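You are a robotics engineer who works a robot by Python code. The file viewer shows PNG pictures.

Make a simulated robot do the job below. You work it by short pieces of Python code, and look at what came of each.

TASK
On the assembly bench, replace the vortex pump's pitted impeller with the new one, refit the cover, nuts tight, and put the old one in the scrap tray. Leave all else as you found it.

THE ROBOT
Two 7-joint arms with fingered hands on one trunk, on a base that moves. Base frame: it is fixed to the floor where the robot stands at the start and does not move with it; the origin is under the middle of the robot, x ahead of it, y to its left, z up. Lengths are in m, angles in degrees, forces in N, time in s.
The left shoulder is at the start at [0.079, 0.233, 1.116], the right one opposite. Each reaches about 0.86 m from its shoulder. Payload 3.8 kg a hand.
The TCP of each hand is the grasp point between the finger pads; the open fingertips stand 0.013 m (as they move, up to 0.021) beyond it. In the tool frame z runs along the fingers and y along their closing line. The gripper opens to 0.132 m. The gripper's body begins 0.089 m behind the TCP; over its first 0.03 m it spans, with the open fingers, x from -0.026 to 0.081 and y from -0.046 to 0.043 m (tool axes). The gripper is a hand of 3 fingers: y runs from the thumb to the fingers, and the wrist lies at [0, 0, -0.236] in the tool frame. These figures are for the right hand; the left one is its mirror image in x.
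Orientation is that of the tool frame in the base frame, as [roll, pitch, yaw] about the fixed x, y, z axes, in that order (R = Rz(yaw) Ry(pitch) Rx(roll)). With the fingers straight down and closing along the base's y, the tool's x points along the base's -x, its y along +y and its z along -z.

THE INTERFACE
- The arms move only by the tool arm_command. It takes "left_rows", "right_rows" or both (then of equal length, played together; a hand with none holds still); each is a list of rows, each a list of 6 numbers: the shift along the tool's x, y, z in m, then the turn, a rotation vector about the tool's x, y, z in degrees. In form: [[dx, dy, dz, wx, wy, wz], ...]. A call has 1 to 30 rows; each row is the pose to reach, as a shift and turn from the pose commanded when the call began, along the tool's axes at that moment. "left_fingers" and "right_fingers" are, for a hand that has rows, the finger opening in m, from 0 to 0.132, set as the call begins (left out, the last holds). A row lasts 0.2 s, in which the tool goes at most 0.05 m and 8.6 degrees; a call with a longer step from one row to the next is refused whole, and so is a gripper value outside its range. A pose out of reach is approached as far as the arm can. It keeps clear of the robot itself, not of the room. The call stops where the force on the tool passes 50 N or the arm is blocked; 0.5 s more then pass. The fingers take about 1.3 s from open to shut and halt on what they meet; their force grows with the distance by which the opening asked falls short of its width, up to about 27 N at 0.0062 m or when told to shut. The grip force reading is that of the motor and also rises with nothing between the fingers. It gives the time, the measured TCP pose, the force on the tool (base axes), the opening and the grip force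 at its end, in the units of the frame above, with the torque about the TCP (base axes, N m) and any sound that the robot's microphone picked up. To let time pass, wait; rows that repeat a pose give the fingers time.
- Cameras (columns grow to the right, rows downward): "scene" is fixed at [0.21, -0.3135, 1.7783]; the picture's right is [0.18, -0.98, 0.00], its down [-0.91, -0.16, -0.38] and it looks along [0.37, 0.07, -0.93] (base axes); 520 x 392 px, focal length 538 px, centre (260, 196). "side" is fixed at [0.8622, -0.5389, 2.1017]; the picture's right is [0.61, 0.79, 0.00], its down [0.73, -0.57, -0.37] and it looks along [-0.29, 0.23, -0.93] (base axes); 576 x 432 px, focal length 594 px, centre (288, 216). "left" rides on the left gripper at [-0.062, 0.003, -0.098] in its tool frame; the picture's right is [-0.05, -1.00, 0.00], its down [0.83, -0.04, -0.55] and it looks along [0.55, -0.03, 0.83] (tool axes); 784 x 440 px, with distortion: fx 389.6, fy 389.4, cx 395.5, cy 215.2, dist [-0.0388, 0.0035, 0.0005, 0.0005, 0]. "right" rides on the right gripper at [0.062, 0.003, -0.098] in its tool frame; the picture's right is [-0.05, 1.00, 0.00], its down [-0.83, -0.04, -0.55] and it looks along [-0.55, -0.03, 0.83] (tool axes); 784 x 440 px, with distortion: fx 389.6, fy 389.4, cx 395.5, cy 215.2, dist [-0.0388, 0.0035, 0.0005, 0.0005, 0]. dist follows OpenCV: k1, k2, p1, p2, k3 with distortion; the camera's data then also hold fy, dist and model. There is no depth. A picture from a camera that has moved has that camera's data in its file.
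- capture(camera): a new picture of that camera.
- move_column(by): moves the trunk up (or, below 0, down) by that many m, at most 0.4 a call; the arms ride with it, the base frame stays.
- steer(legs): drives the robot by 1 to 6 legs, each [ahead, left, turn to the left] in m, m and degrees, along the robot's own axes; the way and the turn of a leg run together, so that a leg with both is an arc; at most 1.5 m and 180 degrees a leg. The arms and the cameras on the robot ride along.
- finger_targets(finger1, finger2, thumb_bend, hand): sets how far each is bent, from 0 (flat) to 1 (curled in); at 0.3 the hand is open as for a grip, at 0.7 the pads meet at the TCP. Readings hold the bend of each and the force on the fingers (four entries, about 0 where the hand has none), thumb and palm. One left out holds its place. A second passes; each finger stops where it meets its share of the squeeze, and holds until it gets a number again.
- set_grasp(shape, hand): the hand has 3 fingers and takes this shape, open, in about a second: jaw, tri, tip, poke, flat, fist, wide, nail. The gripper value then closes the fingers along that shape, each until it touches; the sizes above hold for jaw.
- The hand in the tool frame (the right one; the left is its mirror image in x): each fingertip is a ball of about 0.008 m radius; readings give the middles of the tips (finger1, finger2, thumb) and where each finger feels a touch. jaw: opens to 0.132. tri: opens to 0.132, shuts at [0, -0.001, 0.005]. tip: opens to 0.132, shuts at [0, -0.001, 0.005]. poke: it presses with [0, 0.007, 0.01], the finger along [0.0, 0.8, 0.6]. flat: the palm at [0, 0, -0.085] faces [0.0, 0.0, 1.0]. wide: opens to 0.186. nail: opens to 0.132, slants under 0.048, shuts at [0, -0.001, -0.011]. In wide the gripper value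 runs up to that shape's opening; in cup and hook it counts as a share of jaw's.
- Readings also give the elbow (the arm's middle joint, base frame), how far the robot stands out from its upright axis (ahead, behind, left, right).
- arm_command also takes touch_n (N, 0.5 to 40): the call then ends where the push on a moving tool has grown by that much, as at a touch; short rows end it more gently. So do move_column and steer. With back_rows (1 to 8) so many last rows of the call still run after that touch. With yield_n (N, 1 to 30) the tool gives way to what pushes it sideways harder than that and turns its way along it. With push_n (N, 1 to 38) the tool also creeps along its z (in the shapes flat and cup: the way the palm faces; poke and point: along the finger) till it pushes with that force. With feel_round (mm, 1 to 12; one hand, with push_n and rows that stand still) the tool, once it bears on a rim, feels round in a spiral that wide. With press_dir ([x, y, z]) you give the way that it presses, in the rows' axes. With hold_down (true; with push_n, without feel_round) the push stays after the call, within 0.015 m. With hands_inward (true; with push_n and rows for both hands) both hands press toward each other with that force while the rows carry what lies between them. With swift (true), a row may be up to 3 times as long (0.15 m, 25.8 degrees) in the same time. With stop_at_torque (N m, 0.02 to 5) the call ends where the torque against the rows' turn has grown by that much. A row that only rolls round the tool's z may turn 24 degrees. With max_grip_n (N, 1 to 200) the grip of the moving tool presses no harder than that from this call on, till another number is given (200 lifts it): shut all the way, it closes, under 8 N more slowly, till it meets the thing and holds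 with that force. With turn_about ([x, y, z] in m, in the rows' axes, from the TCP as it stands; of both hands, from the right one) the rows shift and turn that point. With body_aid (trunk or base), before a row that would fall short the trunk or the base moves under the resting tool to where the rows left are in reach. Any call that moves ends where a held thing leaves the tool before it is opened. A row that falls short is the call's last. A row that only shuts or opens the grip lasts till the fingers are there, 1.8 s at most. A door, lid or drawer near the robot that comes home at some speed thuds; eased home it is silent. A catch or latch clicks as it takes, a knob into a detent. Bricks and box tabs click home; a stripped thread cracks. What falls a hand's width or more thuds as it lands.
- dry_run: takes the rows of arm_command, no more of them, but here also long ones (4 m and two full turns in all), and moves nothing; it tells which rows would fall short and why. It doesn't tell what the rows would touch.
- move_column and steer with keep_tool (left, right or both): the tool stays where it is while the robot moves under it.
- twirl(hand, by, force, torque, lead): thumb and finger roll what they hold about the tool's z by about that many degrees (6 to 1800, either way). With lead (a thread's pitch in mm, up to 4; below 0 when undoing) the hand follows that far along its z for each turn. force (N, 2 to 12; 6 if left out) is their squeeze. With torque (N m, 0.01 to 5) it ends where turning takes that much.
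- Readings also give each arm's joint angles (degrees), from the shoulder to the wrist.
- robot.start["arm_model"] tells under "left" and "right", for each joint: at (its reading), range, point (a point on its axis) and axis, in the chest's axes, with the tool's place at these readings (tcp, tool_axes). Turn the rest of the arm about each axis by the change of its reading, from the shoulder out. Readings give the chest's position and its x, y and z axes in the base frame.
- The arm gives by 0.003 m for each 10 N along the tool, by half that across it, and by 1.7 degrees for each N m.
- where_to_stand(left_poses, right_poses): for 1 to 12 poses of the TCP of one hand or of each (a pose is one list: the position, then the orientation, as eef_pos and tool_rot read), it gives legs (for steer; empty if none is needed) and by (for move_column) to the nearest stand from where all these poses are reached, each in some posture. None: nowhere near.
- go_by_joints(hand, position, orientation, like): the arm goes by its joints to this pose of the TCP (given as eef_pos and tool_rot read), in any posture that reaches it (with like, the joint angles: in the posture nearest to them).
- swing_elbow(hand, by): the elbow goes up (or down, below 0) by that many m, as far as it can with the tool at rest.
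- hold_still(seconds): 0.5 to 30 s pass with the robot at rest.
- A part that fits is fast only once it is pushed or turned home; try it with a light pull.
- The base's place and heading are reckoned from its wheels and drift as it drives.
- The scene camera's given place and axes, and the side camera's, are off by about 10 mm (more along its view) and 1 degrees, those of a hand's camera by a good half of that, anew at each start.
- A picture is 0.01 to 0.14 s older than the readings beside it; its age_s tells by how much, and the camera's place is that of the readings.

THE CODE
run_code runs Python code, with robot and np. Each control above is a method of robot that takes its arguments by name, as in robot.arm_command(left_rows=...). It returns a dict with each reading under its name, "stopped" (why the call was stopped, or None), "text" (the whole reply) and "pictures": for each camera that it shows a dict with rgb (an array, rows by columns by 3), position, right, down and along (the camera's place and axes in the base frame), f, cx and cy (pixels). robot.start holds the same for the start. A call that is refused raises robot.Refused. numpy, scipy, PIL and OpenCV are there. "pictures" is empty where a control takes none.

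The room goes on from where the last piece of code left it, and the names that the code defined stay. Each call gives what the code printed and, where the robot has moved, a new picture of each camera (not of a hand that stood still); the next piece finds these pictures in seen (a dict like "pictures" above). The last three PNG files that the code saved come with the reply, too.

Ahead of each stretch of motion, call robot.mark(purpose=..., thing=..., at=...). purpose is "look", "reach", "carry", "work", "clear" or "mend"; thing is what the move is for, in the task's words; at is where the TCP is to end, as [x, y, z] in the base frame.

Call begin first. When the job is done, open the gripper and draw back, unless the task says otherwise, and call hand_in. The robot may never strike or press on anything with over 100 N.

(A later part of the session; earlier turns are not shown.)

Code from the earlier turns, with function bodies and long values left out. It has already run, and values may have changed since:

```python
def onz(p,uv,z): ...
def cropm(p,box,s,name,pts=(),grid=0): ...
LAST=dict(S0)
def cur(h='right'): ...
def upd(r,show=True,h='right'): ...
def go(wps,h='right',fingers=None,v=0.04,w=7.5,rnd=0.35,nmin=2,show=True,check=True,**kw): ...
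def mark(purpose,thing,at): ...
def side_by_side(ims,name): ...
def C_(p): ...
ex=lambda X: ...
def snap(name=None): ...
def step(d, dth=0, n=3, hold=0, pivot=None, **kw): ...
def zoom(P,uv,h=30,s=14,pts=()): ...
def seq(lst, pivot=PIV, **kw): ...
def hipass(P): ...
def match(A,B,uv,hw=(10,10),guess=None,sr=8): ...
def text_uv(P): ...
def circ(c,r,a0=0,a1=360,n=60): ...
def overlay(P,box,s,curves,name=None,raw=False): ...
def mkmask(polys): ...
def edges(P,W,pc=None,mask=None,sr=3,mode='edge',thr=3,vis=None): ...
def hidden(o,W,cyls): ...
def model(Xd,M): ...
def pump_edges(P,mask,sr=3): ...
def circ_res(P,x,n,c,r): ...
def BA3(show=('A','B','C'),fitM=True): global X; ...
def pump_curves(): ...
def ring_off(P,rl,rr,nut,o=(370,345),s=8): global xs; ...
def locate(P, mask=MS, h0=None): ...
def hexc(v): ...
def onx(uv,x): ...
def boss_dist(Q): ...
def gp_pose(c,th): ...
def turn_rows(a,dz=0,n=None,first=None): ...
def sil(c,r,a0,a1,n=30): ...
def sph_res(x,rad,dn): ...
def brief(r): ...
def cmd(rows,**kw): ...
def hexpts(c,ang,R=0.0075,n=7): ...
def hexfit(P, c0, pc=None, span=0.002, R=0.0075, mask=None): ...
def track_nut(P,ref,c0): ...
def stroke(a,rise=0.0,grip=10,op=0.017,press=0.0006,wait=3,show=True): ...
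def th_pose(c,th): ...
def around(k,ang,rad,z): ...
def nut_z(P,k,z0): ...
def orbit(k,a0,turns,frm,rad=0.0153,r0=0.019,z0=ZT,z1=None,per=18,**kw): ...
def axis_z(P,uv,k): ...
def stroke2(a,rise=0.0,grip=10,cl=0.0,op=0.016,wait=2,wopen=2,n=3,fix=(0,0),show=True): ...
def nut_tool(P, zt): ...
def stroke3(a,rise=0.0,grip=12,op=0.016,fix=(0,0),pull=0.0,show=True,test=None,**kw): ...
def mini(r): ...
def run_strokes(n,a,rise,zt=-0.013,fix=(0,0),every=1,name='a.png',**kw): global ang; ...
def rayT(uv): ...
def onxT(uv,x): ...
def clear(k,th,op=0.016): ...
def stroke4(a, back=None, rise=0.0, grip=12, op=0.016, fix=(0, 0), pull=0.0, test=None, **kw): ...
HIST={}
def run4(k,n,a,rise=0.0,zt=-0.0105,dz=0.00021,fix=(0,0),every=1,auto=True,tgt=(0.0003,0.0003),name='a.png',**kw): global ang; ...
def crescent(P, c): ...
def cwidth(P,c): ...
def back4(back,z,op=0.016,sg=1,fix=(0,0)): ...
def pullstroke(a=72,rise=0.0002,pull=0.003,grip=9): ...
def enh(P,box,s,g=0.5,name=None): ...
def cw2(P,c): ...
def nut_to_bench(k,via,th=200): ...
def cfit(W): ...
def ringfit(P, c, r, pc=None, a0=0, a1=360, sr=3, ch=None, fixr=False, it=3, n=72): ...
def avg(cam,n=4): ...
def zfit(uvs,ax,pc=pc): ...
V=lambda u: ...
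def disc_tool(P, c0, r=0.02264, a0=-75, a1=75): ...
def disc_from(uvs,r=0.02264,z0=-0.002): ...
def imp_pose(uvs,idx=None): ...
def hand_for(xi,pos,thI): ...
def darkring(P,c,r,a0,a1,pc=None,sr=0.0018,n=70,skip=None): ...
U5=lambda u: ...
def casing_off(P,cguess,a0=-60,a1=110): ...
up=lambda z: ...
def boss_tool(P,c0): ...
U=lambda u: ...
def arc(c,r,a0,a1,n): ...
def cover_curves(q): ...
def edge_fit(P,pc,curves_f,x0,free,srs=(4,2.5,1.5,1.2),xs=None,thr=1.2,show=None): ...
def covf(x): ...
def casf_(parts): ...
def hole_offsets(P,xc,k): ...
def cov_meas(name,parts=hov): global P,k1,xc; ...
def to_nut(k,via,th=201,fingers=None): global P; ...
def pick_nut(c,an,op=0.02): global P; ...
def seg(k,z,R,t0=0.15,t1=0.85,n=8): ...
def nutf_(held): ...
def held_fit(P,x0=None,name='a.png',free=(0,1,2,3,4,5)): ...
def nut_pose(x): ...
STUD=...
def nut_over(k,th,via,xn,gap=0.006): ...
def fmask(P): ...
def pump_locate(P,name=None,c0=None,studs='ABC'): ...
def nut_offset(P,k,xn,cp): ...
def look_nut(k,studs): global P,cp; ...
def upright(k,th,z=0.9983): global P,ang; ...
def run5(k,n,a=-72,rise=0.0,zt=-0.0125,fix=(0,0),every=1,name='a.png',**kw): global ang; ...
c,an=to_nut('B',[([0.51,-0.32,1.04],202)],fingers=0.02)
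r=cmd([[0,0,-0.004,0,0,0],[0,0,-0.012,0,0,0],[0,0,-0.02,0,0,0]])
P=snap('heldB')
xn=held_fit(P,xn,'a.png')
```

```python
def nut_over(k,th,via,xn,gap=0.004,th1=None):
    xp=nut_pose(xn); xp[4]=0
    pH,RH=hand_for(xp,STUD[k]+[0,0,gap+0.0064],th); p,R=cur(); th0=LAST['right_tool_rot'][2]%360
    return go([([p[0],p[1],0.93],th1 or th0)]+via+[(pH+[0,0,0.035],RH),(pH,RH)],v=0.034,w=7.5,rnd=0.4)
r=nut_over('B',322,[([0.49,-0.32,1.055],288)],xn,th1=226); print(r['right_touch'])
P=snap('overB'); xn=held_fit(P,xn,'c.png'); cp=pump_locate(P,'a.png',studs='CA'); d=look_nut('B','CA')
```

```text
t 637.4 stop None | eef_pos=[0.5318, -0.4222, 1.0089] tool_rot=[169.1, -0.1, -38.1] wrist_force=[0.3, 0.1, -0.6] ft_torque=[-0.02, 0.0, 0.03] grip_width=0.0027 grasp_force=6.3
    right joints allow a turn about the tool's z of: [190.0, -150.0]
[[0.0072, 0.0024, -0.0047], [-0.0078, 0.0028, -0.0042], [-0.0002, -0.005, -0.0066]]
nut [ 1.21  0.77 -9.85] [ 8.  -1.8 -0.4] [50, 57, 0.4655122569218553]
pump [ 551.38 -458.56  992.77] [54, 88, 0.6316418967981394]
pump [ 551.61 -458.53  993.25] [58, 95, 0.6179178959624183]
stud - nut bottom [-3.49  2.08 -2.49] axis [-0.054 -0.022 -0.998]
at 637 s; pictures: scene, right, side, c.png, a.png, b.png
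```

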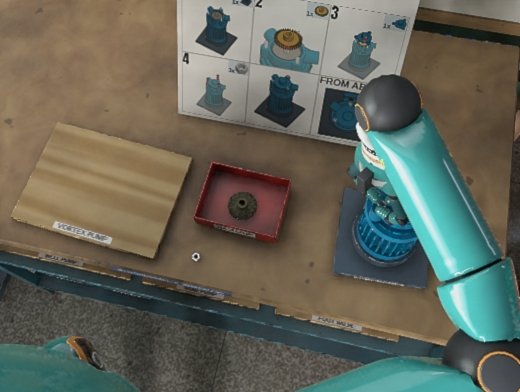

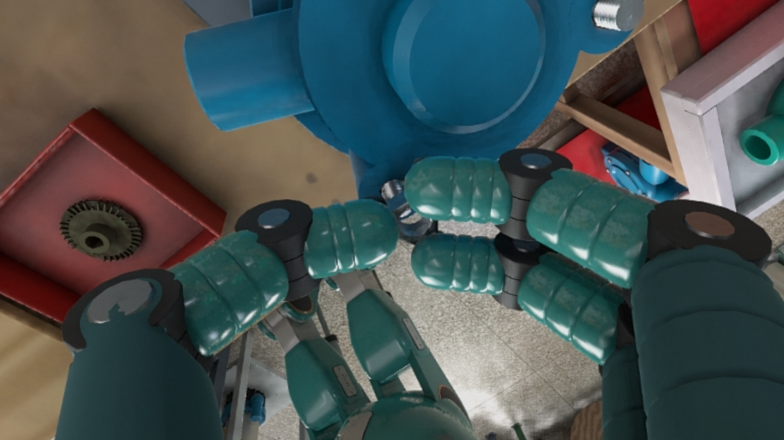

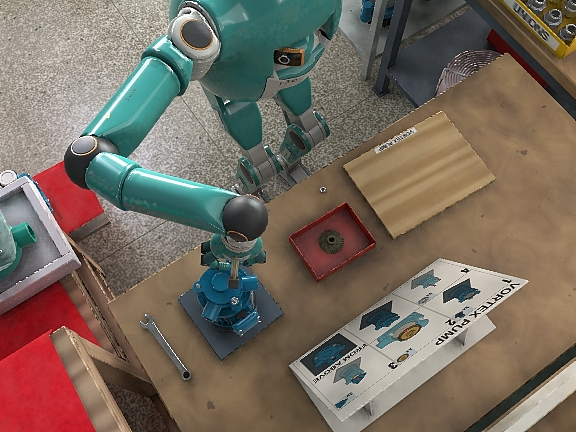

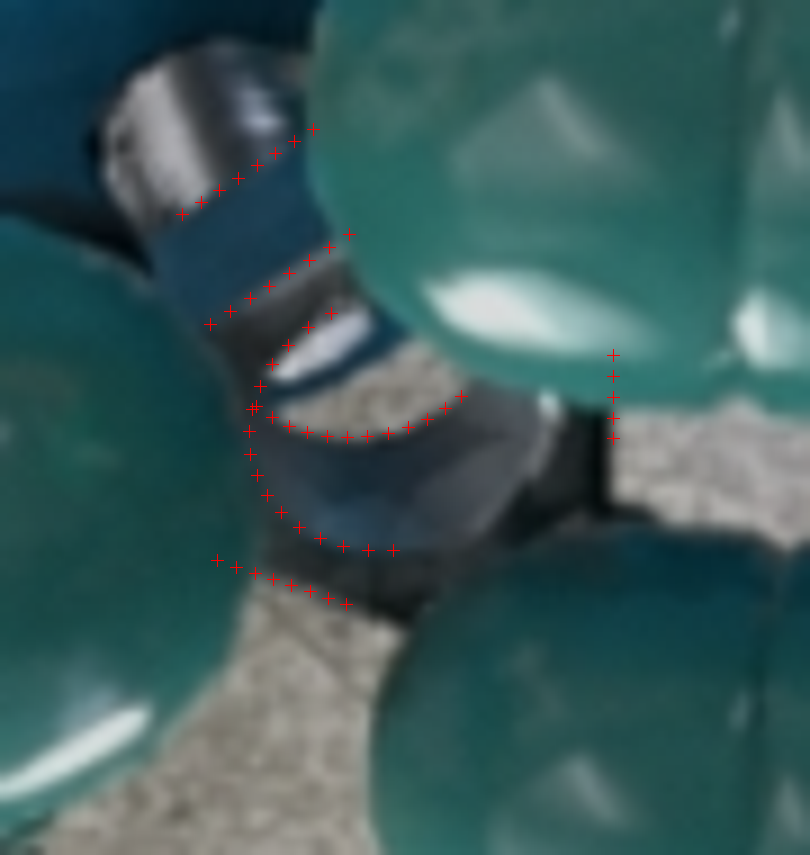

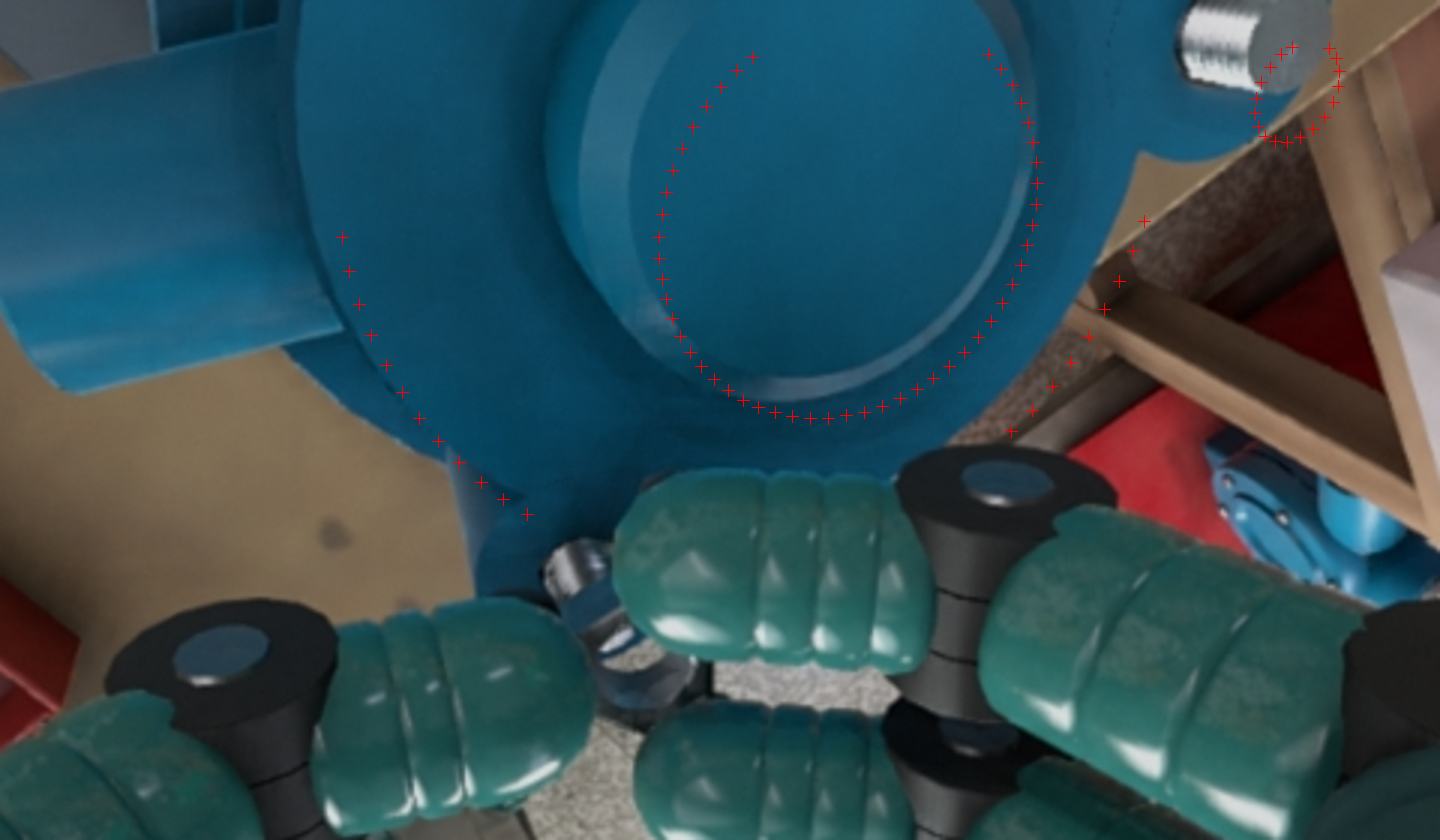

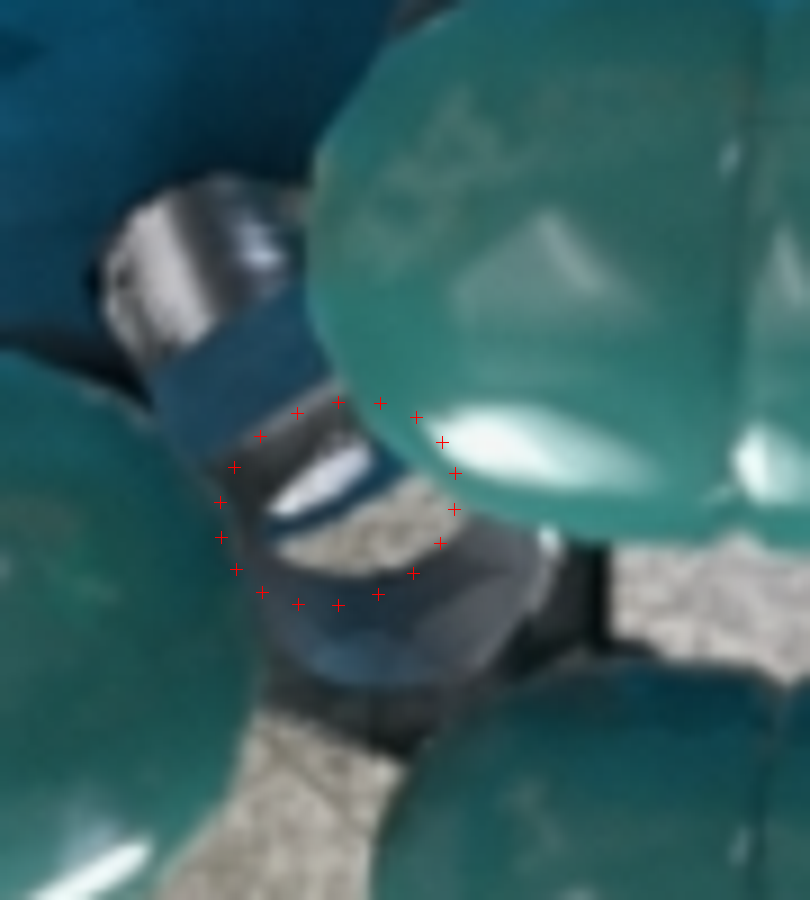

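```python
U=lambda u:np.array([200,0])+np.array(u)/3
c,r_=cfit([onz(C_(P),U(u),1.0177) for u in[(628,190),(655,70),(665,305),(790,376),(930,320),(1013,140),(995,30)]]); print(c,r_)
cp=pump_locate(P,'a.png',c0=np.r_[c[:2],0.9931],studs='CA'); d=look_nut('B','CA')
```

```text
[ 0.5562 -0.4592  1.0177] 0.014975335185171577
pump [ 556.   -459.15  993.32] [80, 81, 0.44855387588833634]
pump [ 555.98 -459.16  993.3 ] [81, 81, 0.4515838582147907]
stud - nut bottom [ 0.88  1.46 -2.44] axis [-0.054 -0.022 -0.998]
at 637 s; pictures: a.png, b.png
```

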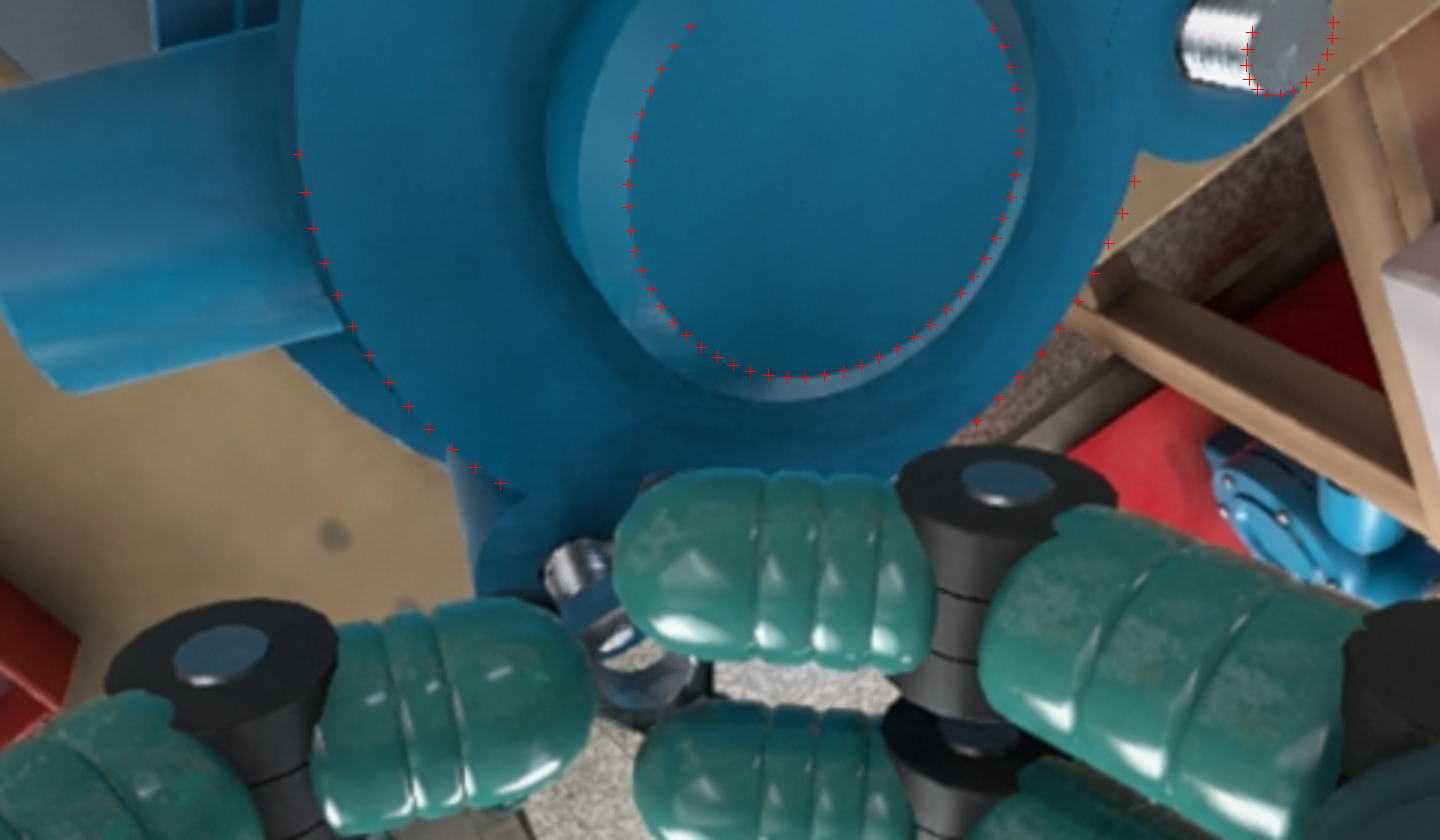

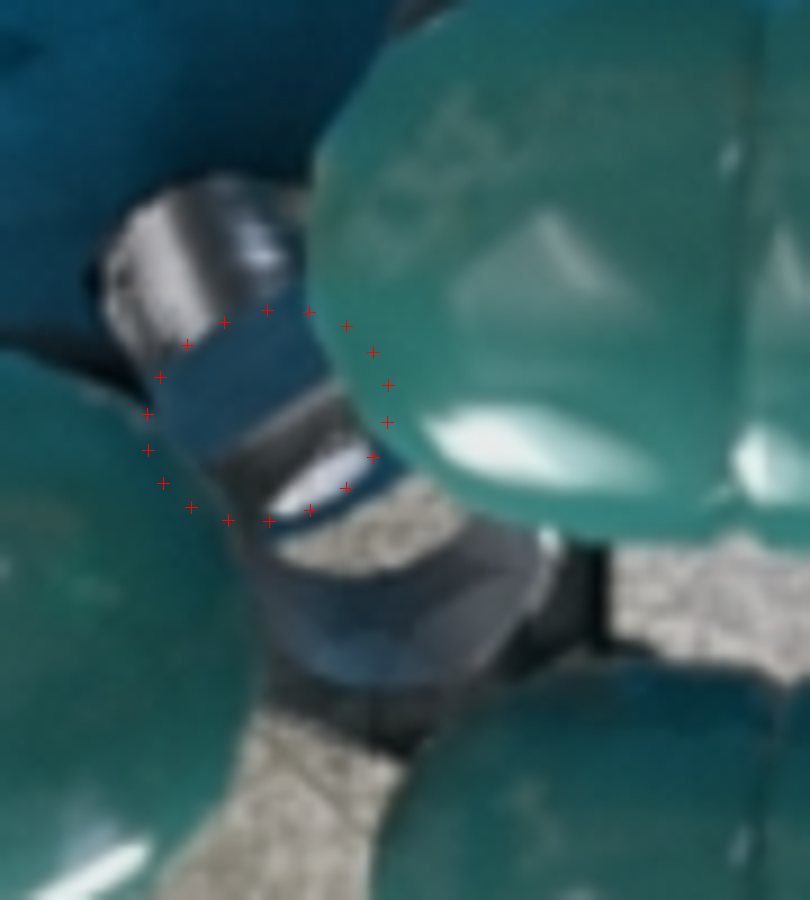

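```python
mark('work','nut',[0.5335,-0.421,1.002])
r=step([0.0008,0.0013,-0.0008],n=2,hold=1)
d=look_nut('B','CA')
if np.linalg.norm(d[:2])<0.0008:
    e=list(d[:2]*0.6); z0=-d[2]
    r=seq([([*e,-z],0) for z in(z0,z0+0.002,z0+0.004,z0+0.0052,z0+0.0065)],pivot=[0,0,0],touch_n=2.0); print(r['right_touch'],r['right_finger forces'])
    d=look_nut('B','CA')
```

```text
t 638.5 stop None | eef_pos=[0.5319, -0.4209, 1.0087] tool_rot=[169.2, -0.1, -38.2] wrist_force=[0.2, -0.5, 0.3] ft_torque=[0.0, -0.01, 0.02] grip_width=0.0027 grasp_force=6.2
    right joints allow a turn about the tool's z of: [190.0, -150.0]
pump [ 555.43 -459.24  993.59] [75, 78, 0.4439343662996578]
stud - nut bottom [ 0.41  0.3  -1.8 ] axis [-0.053 -0.022 -0.998]
t 640.1 stop stopped in row 5 (right hand): the force on the tool changed by as much as was asked; the commanded pose now lies on the row's line, as far along as the tool got | eef_pos=[0.5309, -0.4213, 1.002] tool_rot=[169.2, -0.2, -38.2] wrist_force=[0.1, -0.5, 0.6] ft_torque=[-0.04, 0.02, -0.01] grip_width=0.0025 grasp_force=5.8
    right joints allow a turn about the tool's z of: [190.0, -150.0] / stopped in row 5 (right hand): the force on the tool changed by as much as was asked; the commanded pose now lies on the row's line, as far along as the tool got
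[[0.0063, 0.0015, -0.005], [-0.0072, 0.0024, -0.0055], [0.0003, -0.0056, -0.0066]] [4.6, 4.9, 0.0, 0.0, 5.6, 0.0]
pump [ 554.68 -459.14  992.42] [74, 77, 0.39579443081626897]
stud - nut bottom [ 0.29 -0.29  4.36] axis [-0.052 -0.021 -0.998]
at 640 s; pictures: scene, right, side, b.png
```

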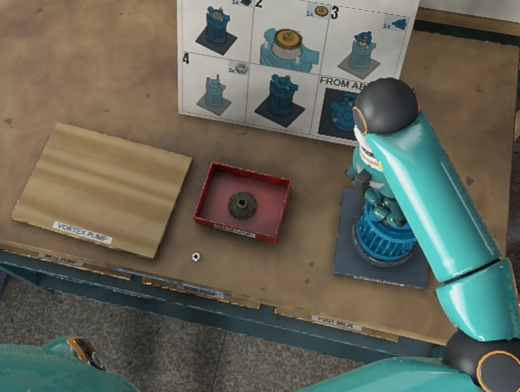

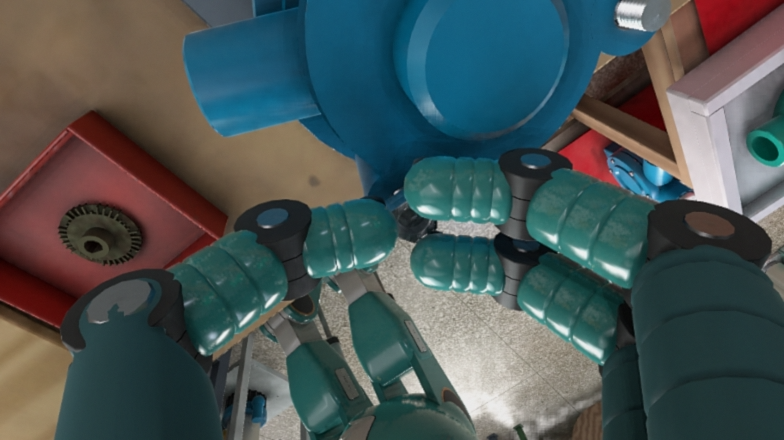

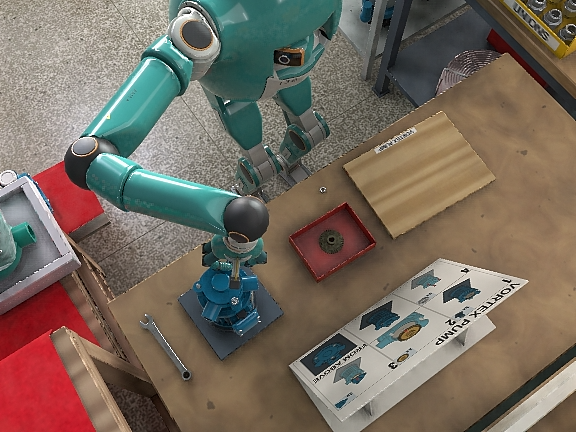

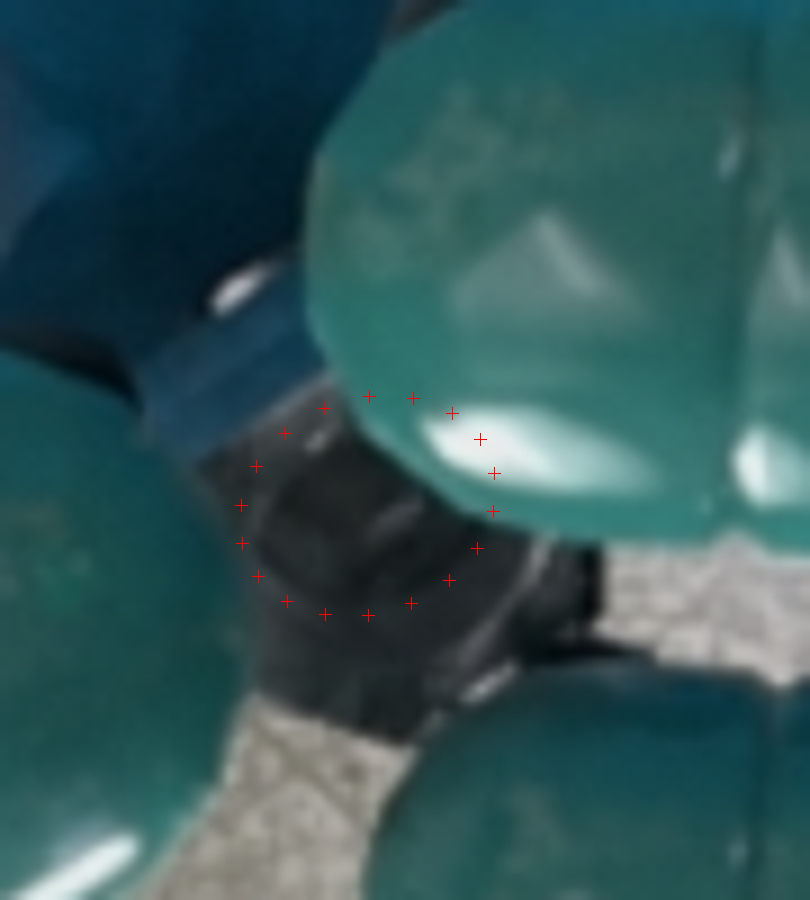

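```python
c=upright('B',324); enh(P,(360,160,455,275),7,0.6,'a.png')
```

```text
642.4 None [0.5331, -0.4193, 0.9974] -35.7 F [0.0, 0.6, -0.2] Tz 0.0 w 0.0146 0.1 [[16.2, -10.8], [14.7, -10.8], [-16.8, -11.3]] [0.0, 0.0, 0.0]
[  0.7  -0.6 -12.7] 1 0.59 zT [ 0.534  -0.4206  0.9984] depth mark 1.87
at 642 s; pictures: scene, right, side, a.png
```

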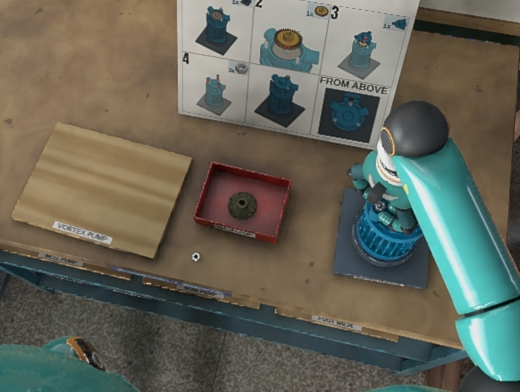

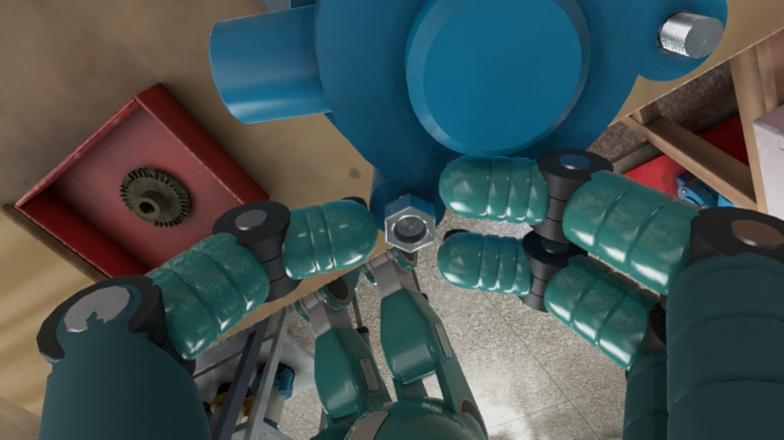

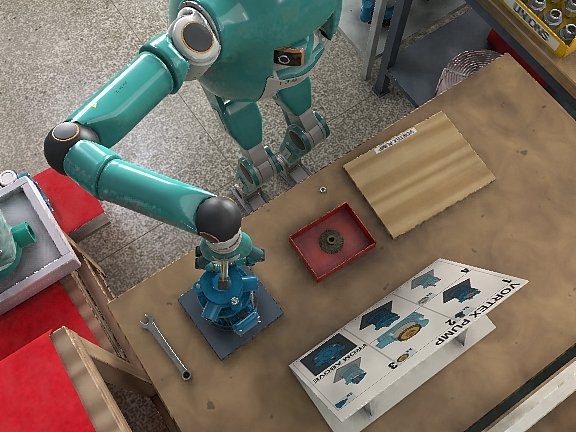

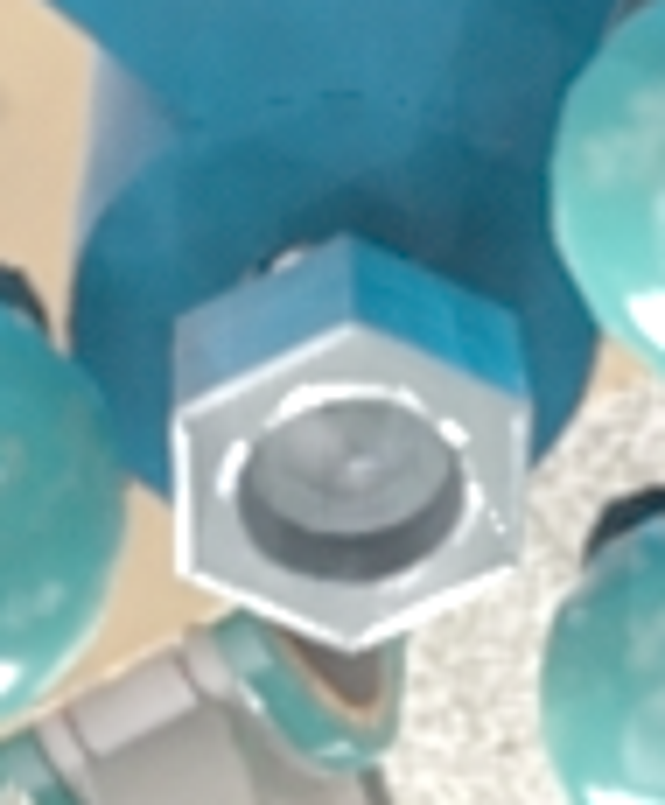

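```python
r1,r2=run5('B2',4,rise=-0.00015,pull=-0.0008,fix=(0,-0.0008),grip=10)
```

```text
644.3  z 998.0 F [0.4, -1.3, -0.1] w 1.1 [5.0, 4.3, 7.5] | Tz 0.05 #1 turned 63 sum 63 ang 4 [1.1 0.9] zT 998.5 0.58 mark 2.04
647.8  z 997.7 F [0.4, -2.6, 0.9] w 2.0 [6.2, 4.1, 8.4] | Tz -0.02 #2 turned 63 sum 126 ang 7 [1.  0.3] zT 998.5 0.53 mark 2.17
651.4  z 998.0 F [1.4, -2.6, -0.5] w 1.2 [6.4, 3.8, 8.8] | Tz 0.01 #3 turned 60 sum 186 ang 8 [1.6 0.4] zT 998.7 0.63 mark 2.30
654.8  z 996.9 F [3.1, -1.5, 0.8] w 3.1 [3.7, 2.8, 7.3] | Tz -0.03 #4 turned 60 sum 246 ang 7 [1.2 0.3] zT 998.2 0.59 mark 2.45
at 656 s; pictures: scene, side, a.png
```

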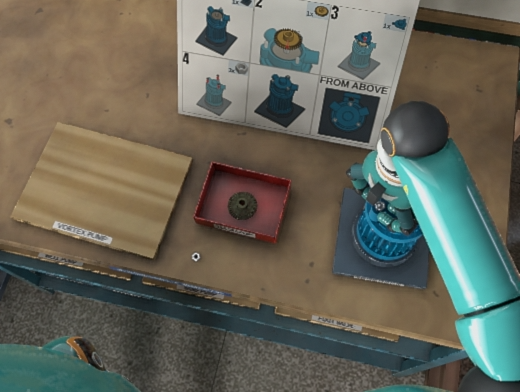

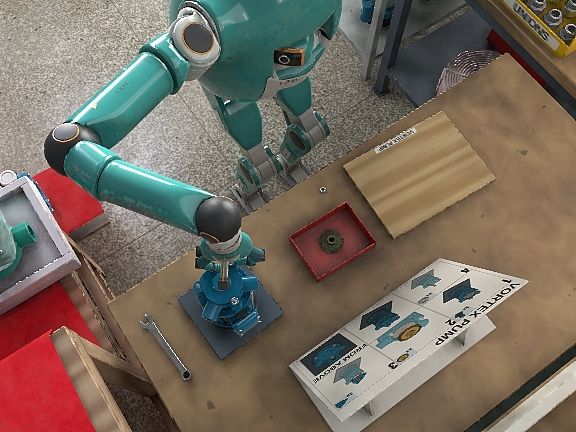

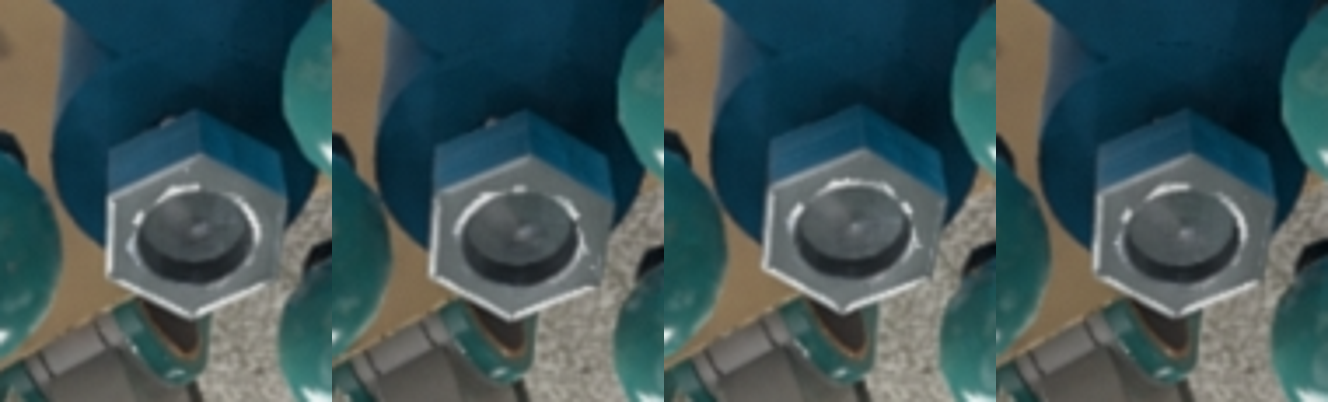

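```python
r1,r2=run5('B2',18,rise=[-0.00007]*18,zt=-0.011,every=4,grip=12,fix=(0.0004,0),name='b.png')
def to_seat(k):
    for i in range(5):
        r1,r2=run5(k,1,rise=0,zt=-0.0095,grip=12)
        h=HIST[k][-1]
        if r2 is None or abs(r1['right_ft_torque'][2])>0.085 or abs(h['d']-60)>12: break
    side_by_side([cropm(h['P'],(360,160,455,275),3.5,None) for h in HIST[k][-4:]],'a.png')
if r2 is not None and not r2['stopped']: to_seat('B2')
```

```text
658.2  z 996.3 F [0.4, -1.7, 0.4] w 1.9 [4.8, 4.4, 7.1] | Tz -0.02 #5 turned 59 sum 305 ang 6 [0.1 0.2] zT 999.1 0.57 mark 2.64
661.6  z 998.7 F [1.8, 0.4, -0.8] w 0.7 [3.1, 5.1, 7.0] | Tz 0.02 #6 turned 61 sum 366 ang 7 [-1.5  0.5] zT 997.1 0.46 mark 3.04
665.0  z 996.7 F [1.2, -1.7, -0.2] w 1.5 [6.6, 5.0, 9.3] | Tz 0.03 #7 turned 60 sum 427 ang 8 [-0.3 -0.1] zT 997.3 0.54 mark 2.89
668.4  z 996.9 F [0.5, -1.6, 0.3] w 1.0 [7.3, 4.9, 8.9] | Tz 0.02 #8 turned 62 sum 488 ang 9 [0.4 0.7] zT 998.6 0.57 mark 2.96
671.6  z 997.2 F [0.1, -2.1, 1.8] w 1.3 [7.2, 5.5, 10.7] | Tz 0.02 #9 turned 61 sum 549 ang 10 [0.3 0.4] zT 997.7 0.59 mark 3.12
675.0  z 996.2 F [1.9, -0.3, 0.7] w 1.5 [6.0, 4.7, 9.2] | Tz 0.02 #10 turned 58 sum 607 ang 8 [0.2 0.6] zT 997.7 0.59 mark 3.40
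678.4  z 996.0 F [2.5, -3.0, -0.3] w 1.3 [6.9, 4.5, 9.6] | Tz 0.02 #11 turned 61 sum 668 ang 10 [0.1 0.7] zT 996.9 0.66 mark 3.53
681.6  z 996.1 F [2.8, -1.7, 0.5] w 2.6 [2.7, 3.1, 6.3] | Tz 0.0 #12 turned 57 sum 725 ang 7 [0.6 0.1] zT 997.7 0.7 mark 3.70
685.2  z 996.8 F [-0.1, -3.1, 0.8] w 1.4 [8.6, 5.7, 10.3] | Tz 0.02 #13 turned 63 sum 788 ang 9 [0.1 0.4] zT 997.3 0.64 mark 3.90
688.6  z 998.0 F [1.4, -2.6, 1.3] w 1.2 [6.5, 7.0, 9.1] | Tz -0.02 #14 turned 55 sum 843 ang 4 [ 0.3 -0. ] zT 997.2 0.73 mark 3.89
691.9  z 997.7 F [-0.5, -1.6, -0.1] w 1.1 [7.0, 5.8, 9.6] | Tz 0.06 #15 turned 62 sum 905 ang 7 [0.1 0.9] zT 997.4 0.7 mark 3.98
695.3  z 995.3 F [1.0, -2.2, 0.9] w 2.4 [7.2, 5.2, 8.6] | Tz 0.06 #16 turned 61 sum 966 ang 8 [0.5 0.7] zT 996.9 0.72 mark 1.90
698.9  z 996.8 F [3.2, -2.6, 0.2] w 1.6 [7.0, 5.6, 10.3] | Tz 0.05 #17 turned 61 sum 1027 ang 8 [1.  0.4] zT 997.3 0.74 mark 1.90
702.5  z 996.4 F [-0.4, -2.3, 0.7] w 2.8 [8.3, 6.1, 10.5] | Tz 0.06 #18 turned 59 sum 1086 ang 7 [0.4 0.5] zT 996.3 0.74 mark 1.90
705.9  z 997.4 F [4.9, -0.3, -0.2] w 0.0 [8.8, 4.3, 8.3] | Tz 0.01 #19 turned 59 sum 1145 ang 6 [0.5 0.9] zT 996.7 0.78 mark 1.90
710.6  z 998.2 F [2.6, -3.9, 3.1] w 4.3 [6.6, 3.7, 10.5] | Tz 0.03 #20 turned 52 sum 1196 ang 58 [0.8 0.3] zT 996.3 0.83 mark 1.90
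714.4  z 997.7 F [0.6, -2.7, 1.1] w 2.5 [7.6, 7.1, 10.2] | Tz 0.04 #21 turned 67 sum 1263 ang 4 [ 1.7 -0. ] zT 997.5 0.87 mark 1.90
717.7  z 997.0 F [0.5, -2.3, 3.9] w 2.2 [9.4, 6.6, 11.2] | Tz 0.04 #22 turned 66 sum 1329 ang 10 [1.7 0.4] zT 997.4 0.85 mark 1.90
722.1  z 996.5 F [0.6, -4.9, 2.6] w 3.0 [9.4, 5.2, 9.8] | Tz -0.03 #23 turned 60 sum 1389 ang 10 [0.5 0.6] zT 996.7 0.8 mark 1.90
725.8  z 996.5 F [-0.6, -2.9, 1.8] w 3.0 [8.3, 5.7, 4.5] | Tz 0.03 #24 turned 63 sum 1452 ang 13 [0.6 0.2] zT 996.5 0.75 mark 1.90
729.6  z 996.4 F [6.6, -3.7, 1.9] w 0.0 [5.0, 1.2, 9.2] | Tz 0.01 #25 turned 81 sum 1533 ang 35 [ 0.2 -0.6] zT 996.2 0.75 mark 1.90
at 731 s; pictures: scene, side, b.png, a.png
```

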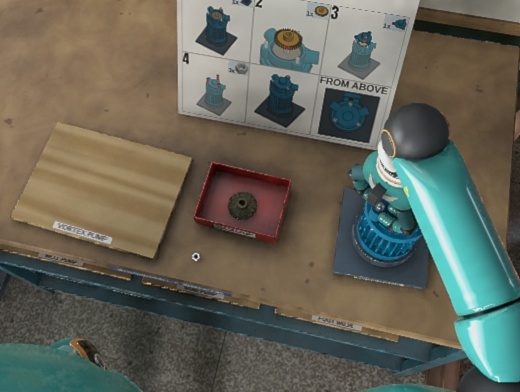

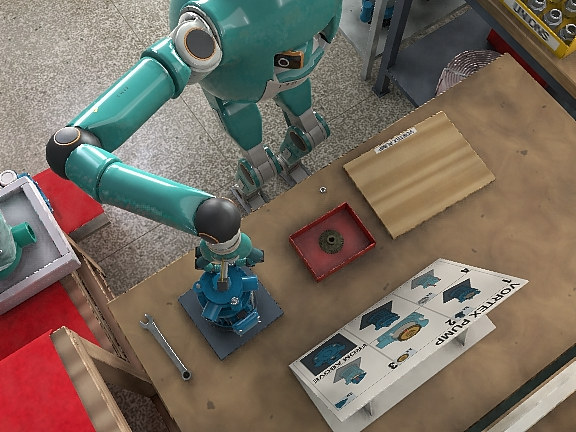

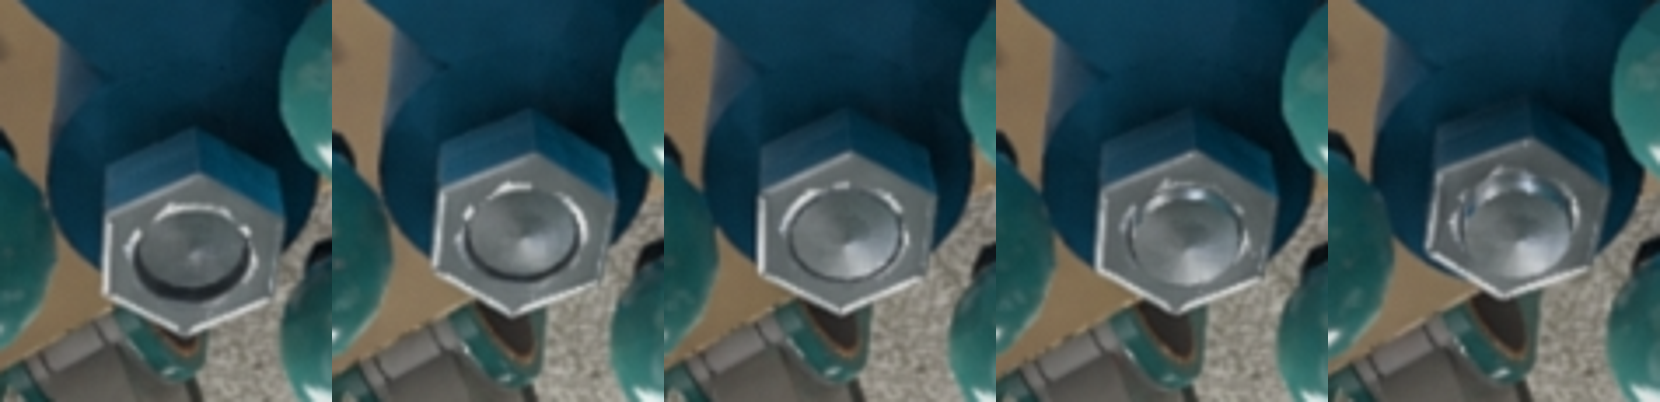

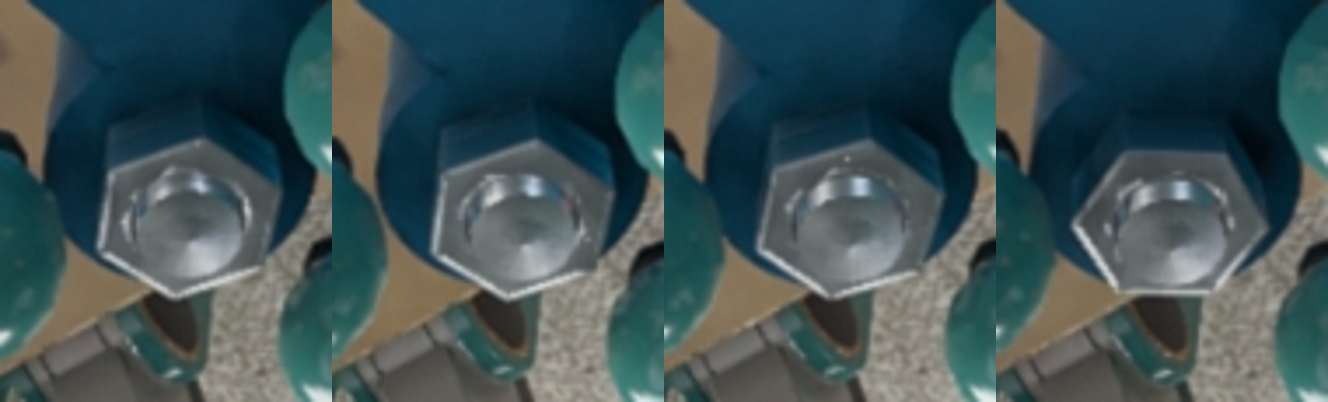

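```python
mark('clear','nut',[0.533,-0.42,1.05])
c,an=to_nut('C',[([0.49,-0.30,1.03],275)],fingers=0.02)
```

```text
t 735.7 stop None | eef_pos=[0.4591, -0.1244, 0.815] tool_rot=[179.9, 0.0, -159.1] wrist_force=[-0.1, 1.0, -0.1] ft_torque=[-0.01, -0.01, 0.04] grip_width=0.019 grasp_force=0.0
    right joints allow a turn about the tool's z of: [10.0, -330.0]
[ 0.4599 -0.1252  0.8155] [-1.7  4.3  8.3] 4.002038864967899 0.6124011252074629
at 736 s; pictures: scene, right, side, a.png
```

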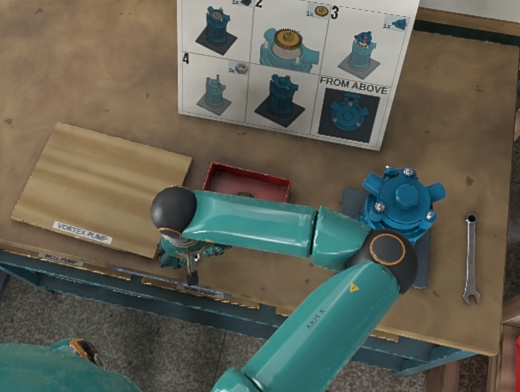

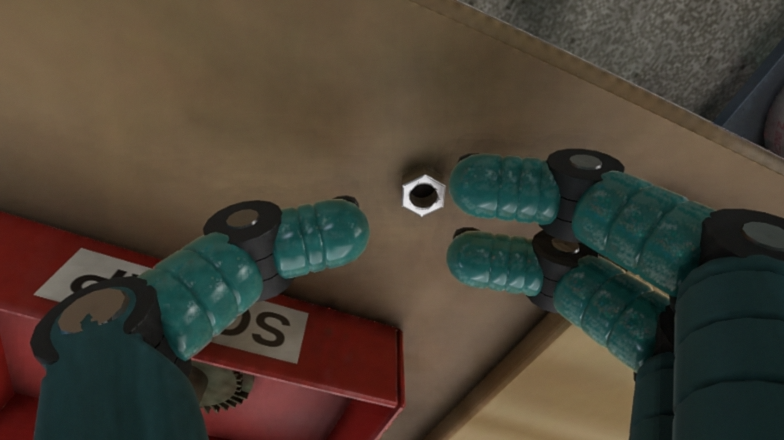

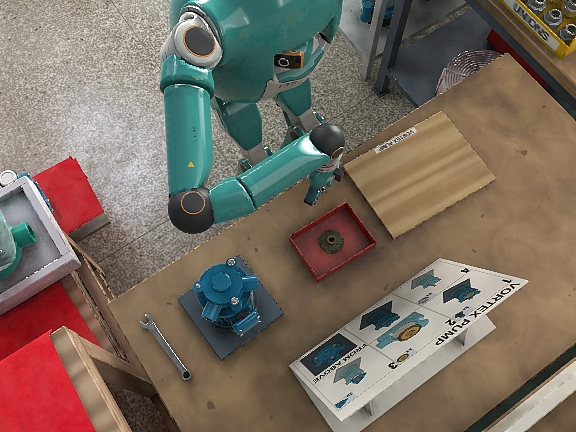

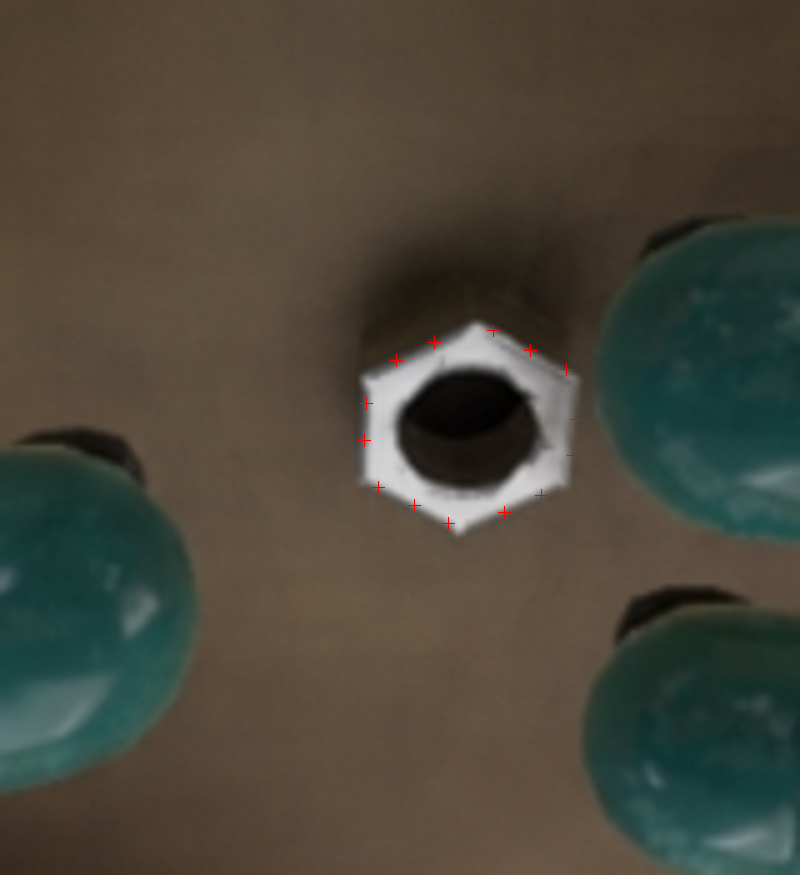

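```python
Pg=pick_nut(c,an,op=None)
mark('carry','nut',[*STUD['C'][:2],1.002])
r=cmd([[0,0,-0.004,0,0,0],[0,0,-0.012,0,0,0],[0,0,-0.02,0,0,0]]); print(r['right_touch'])
P=snap('heldC'); xn=held_fit(P,[0.0009,0.0013,-0.0094,0.19,0,0],'a.png')
```

```text
736.6 None [0.4607, -0.1216, 0.7983] -163.2 F [-0.4, -0.1, 0.6] Tz 0.0 w 0.019 0.0 [[17.5, -10.7], [18.1, -10.7], [-19.0, -11.6]] [0.1, 0.0, 0.1]
   nut in hand [ 1.2  0.9 -9. ] 1 0.72
737.3 None [0.4607, -0.1197, 0.7966] -163.2 F [-0.6, -0.5, 1.1] Tz 0.03 w 0.0191 0.0 [[17.5, -10.7], [18.1, -10.7], [-19.0, -11.6]] [0.2, 0.0, 1.7]
738.0 None [0.4606, -0.1195, 0.7964] -163.2 F [0.2, 0.1, 2.5] Tz 0.03 w 0.0081 0.1 [[10.8, -10.8], [11.0, -10.7], [-12.0, -12.1]] [0.6, 0.5, 1.2]
[[0.0095, 0.0102, -0.0039], [-0.0104, 0.0096, -0.0054], [0.0002, -0.0108, -0.0038]]
739.1 None [0.4602, -0.1206, 0.8168] -163.2 F [-0.4, -0.2, -0.1] Tz -0.04 w 0.0019 6.0 [[8.3, -10.3], [8.8, -10.7], [-11.1, -11.7]] [3.5, 3.5, 4.6]
[[0.0075, 0.0022, -0.0052], [-0.0069, 0.0028, -0.0039], [-0.0005, -0.005, -0.0051]]
nut [ 1.41  1.6  -8.39] [15.6  1.2  0.6] [51, 57, 0.40144113603405923]
at 739 s; pictures: scene, right, side, a.png
```

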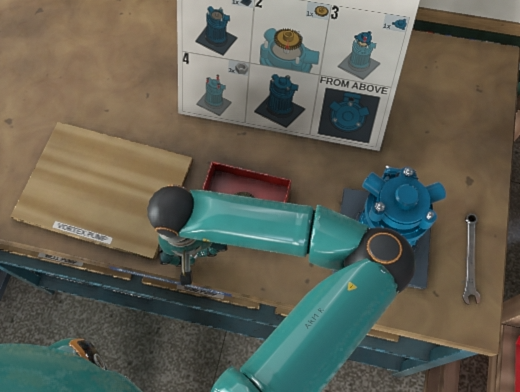

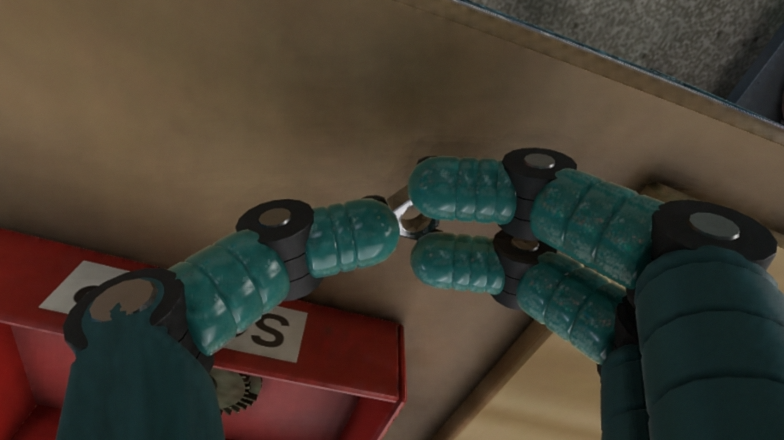

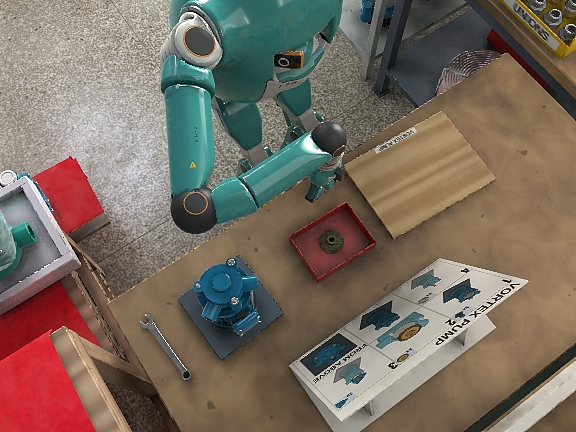

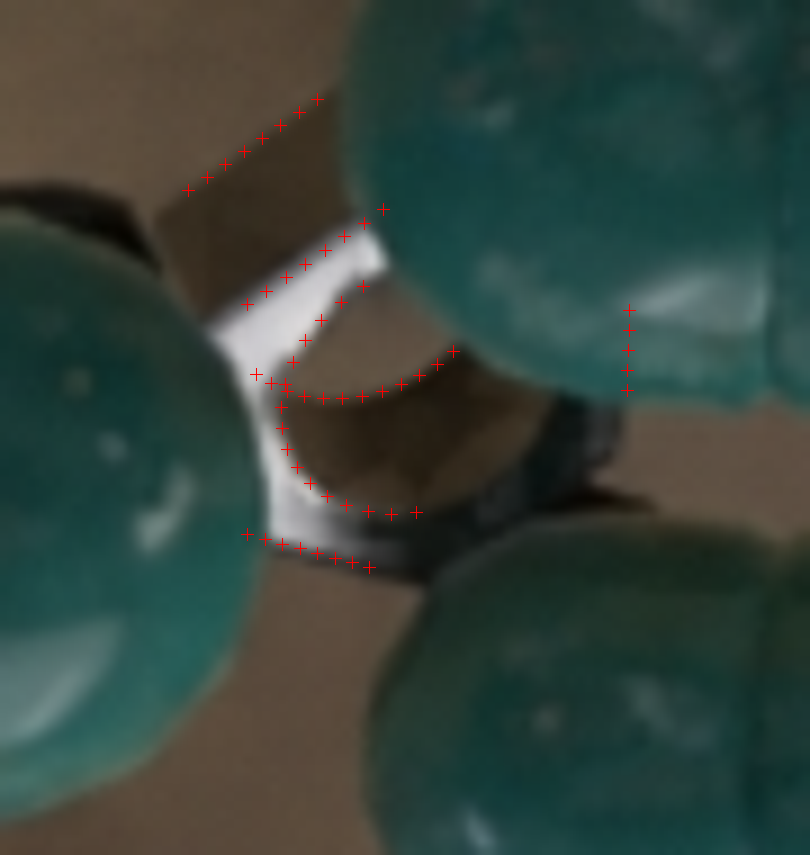

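```python
r=upd(robot.hold_still(seconds=2)); print(r['right_touch'],r['right_finger forces'])
P2=snap(); xn2=held_fit(P2,xn,None)
side_by_side([cropm(P,(380,185,450,255),10,None),cropm(P2,(380,185,450,255),10,None)],'a.png')
print(np.round(nut_pose(xn)[:3]*1000,2),np.round(nut_pose(xn2)[:3]*1000,2))
```

```text
t 741.1 stop None | eef_pos=[0.4602, -0.1206, 0.8167] tool_rot=[-180.0, 0.0, -163.2] wrist_force=[-0.1, 0.3, -0.3] ft_torque=[0.0, 0.02, 0.01] grip_width=0.0018 grasp_force=6.0
[[0.0076, 0.003, -0.0044], [-0.0072, 0.0025, -0.0043], [0.0013, -0.0049, -0.0056]] [3.9, 3.5, 0.0, 0.0, 4.9, 0.0]
nut [ 1.37  1.5  -8.31] [15.2  1.2  0. ] [50, 57, 0.38235888031079457]
[ 0.1   1.66 -6.48] [ 0.1   1.56 -6.44]
at 741 s; pictures: scene, side, a.png
```

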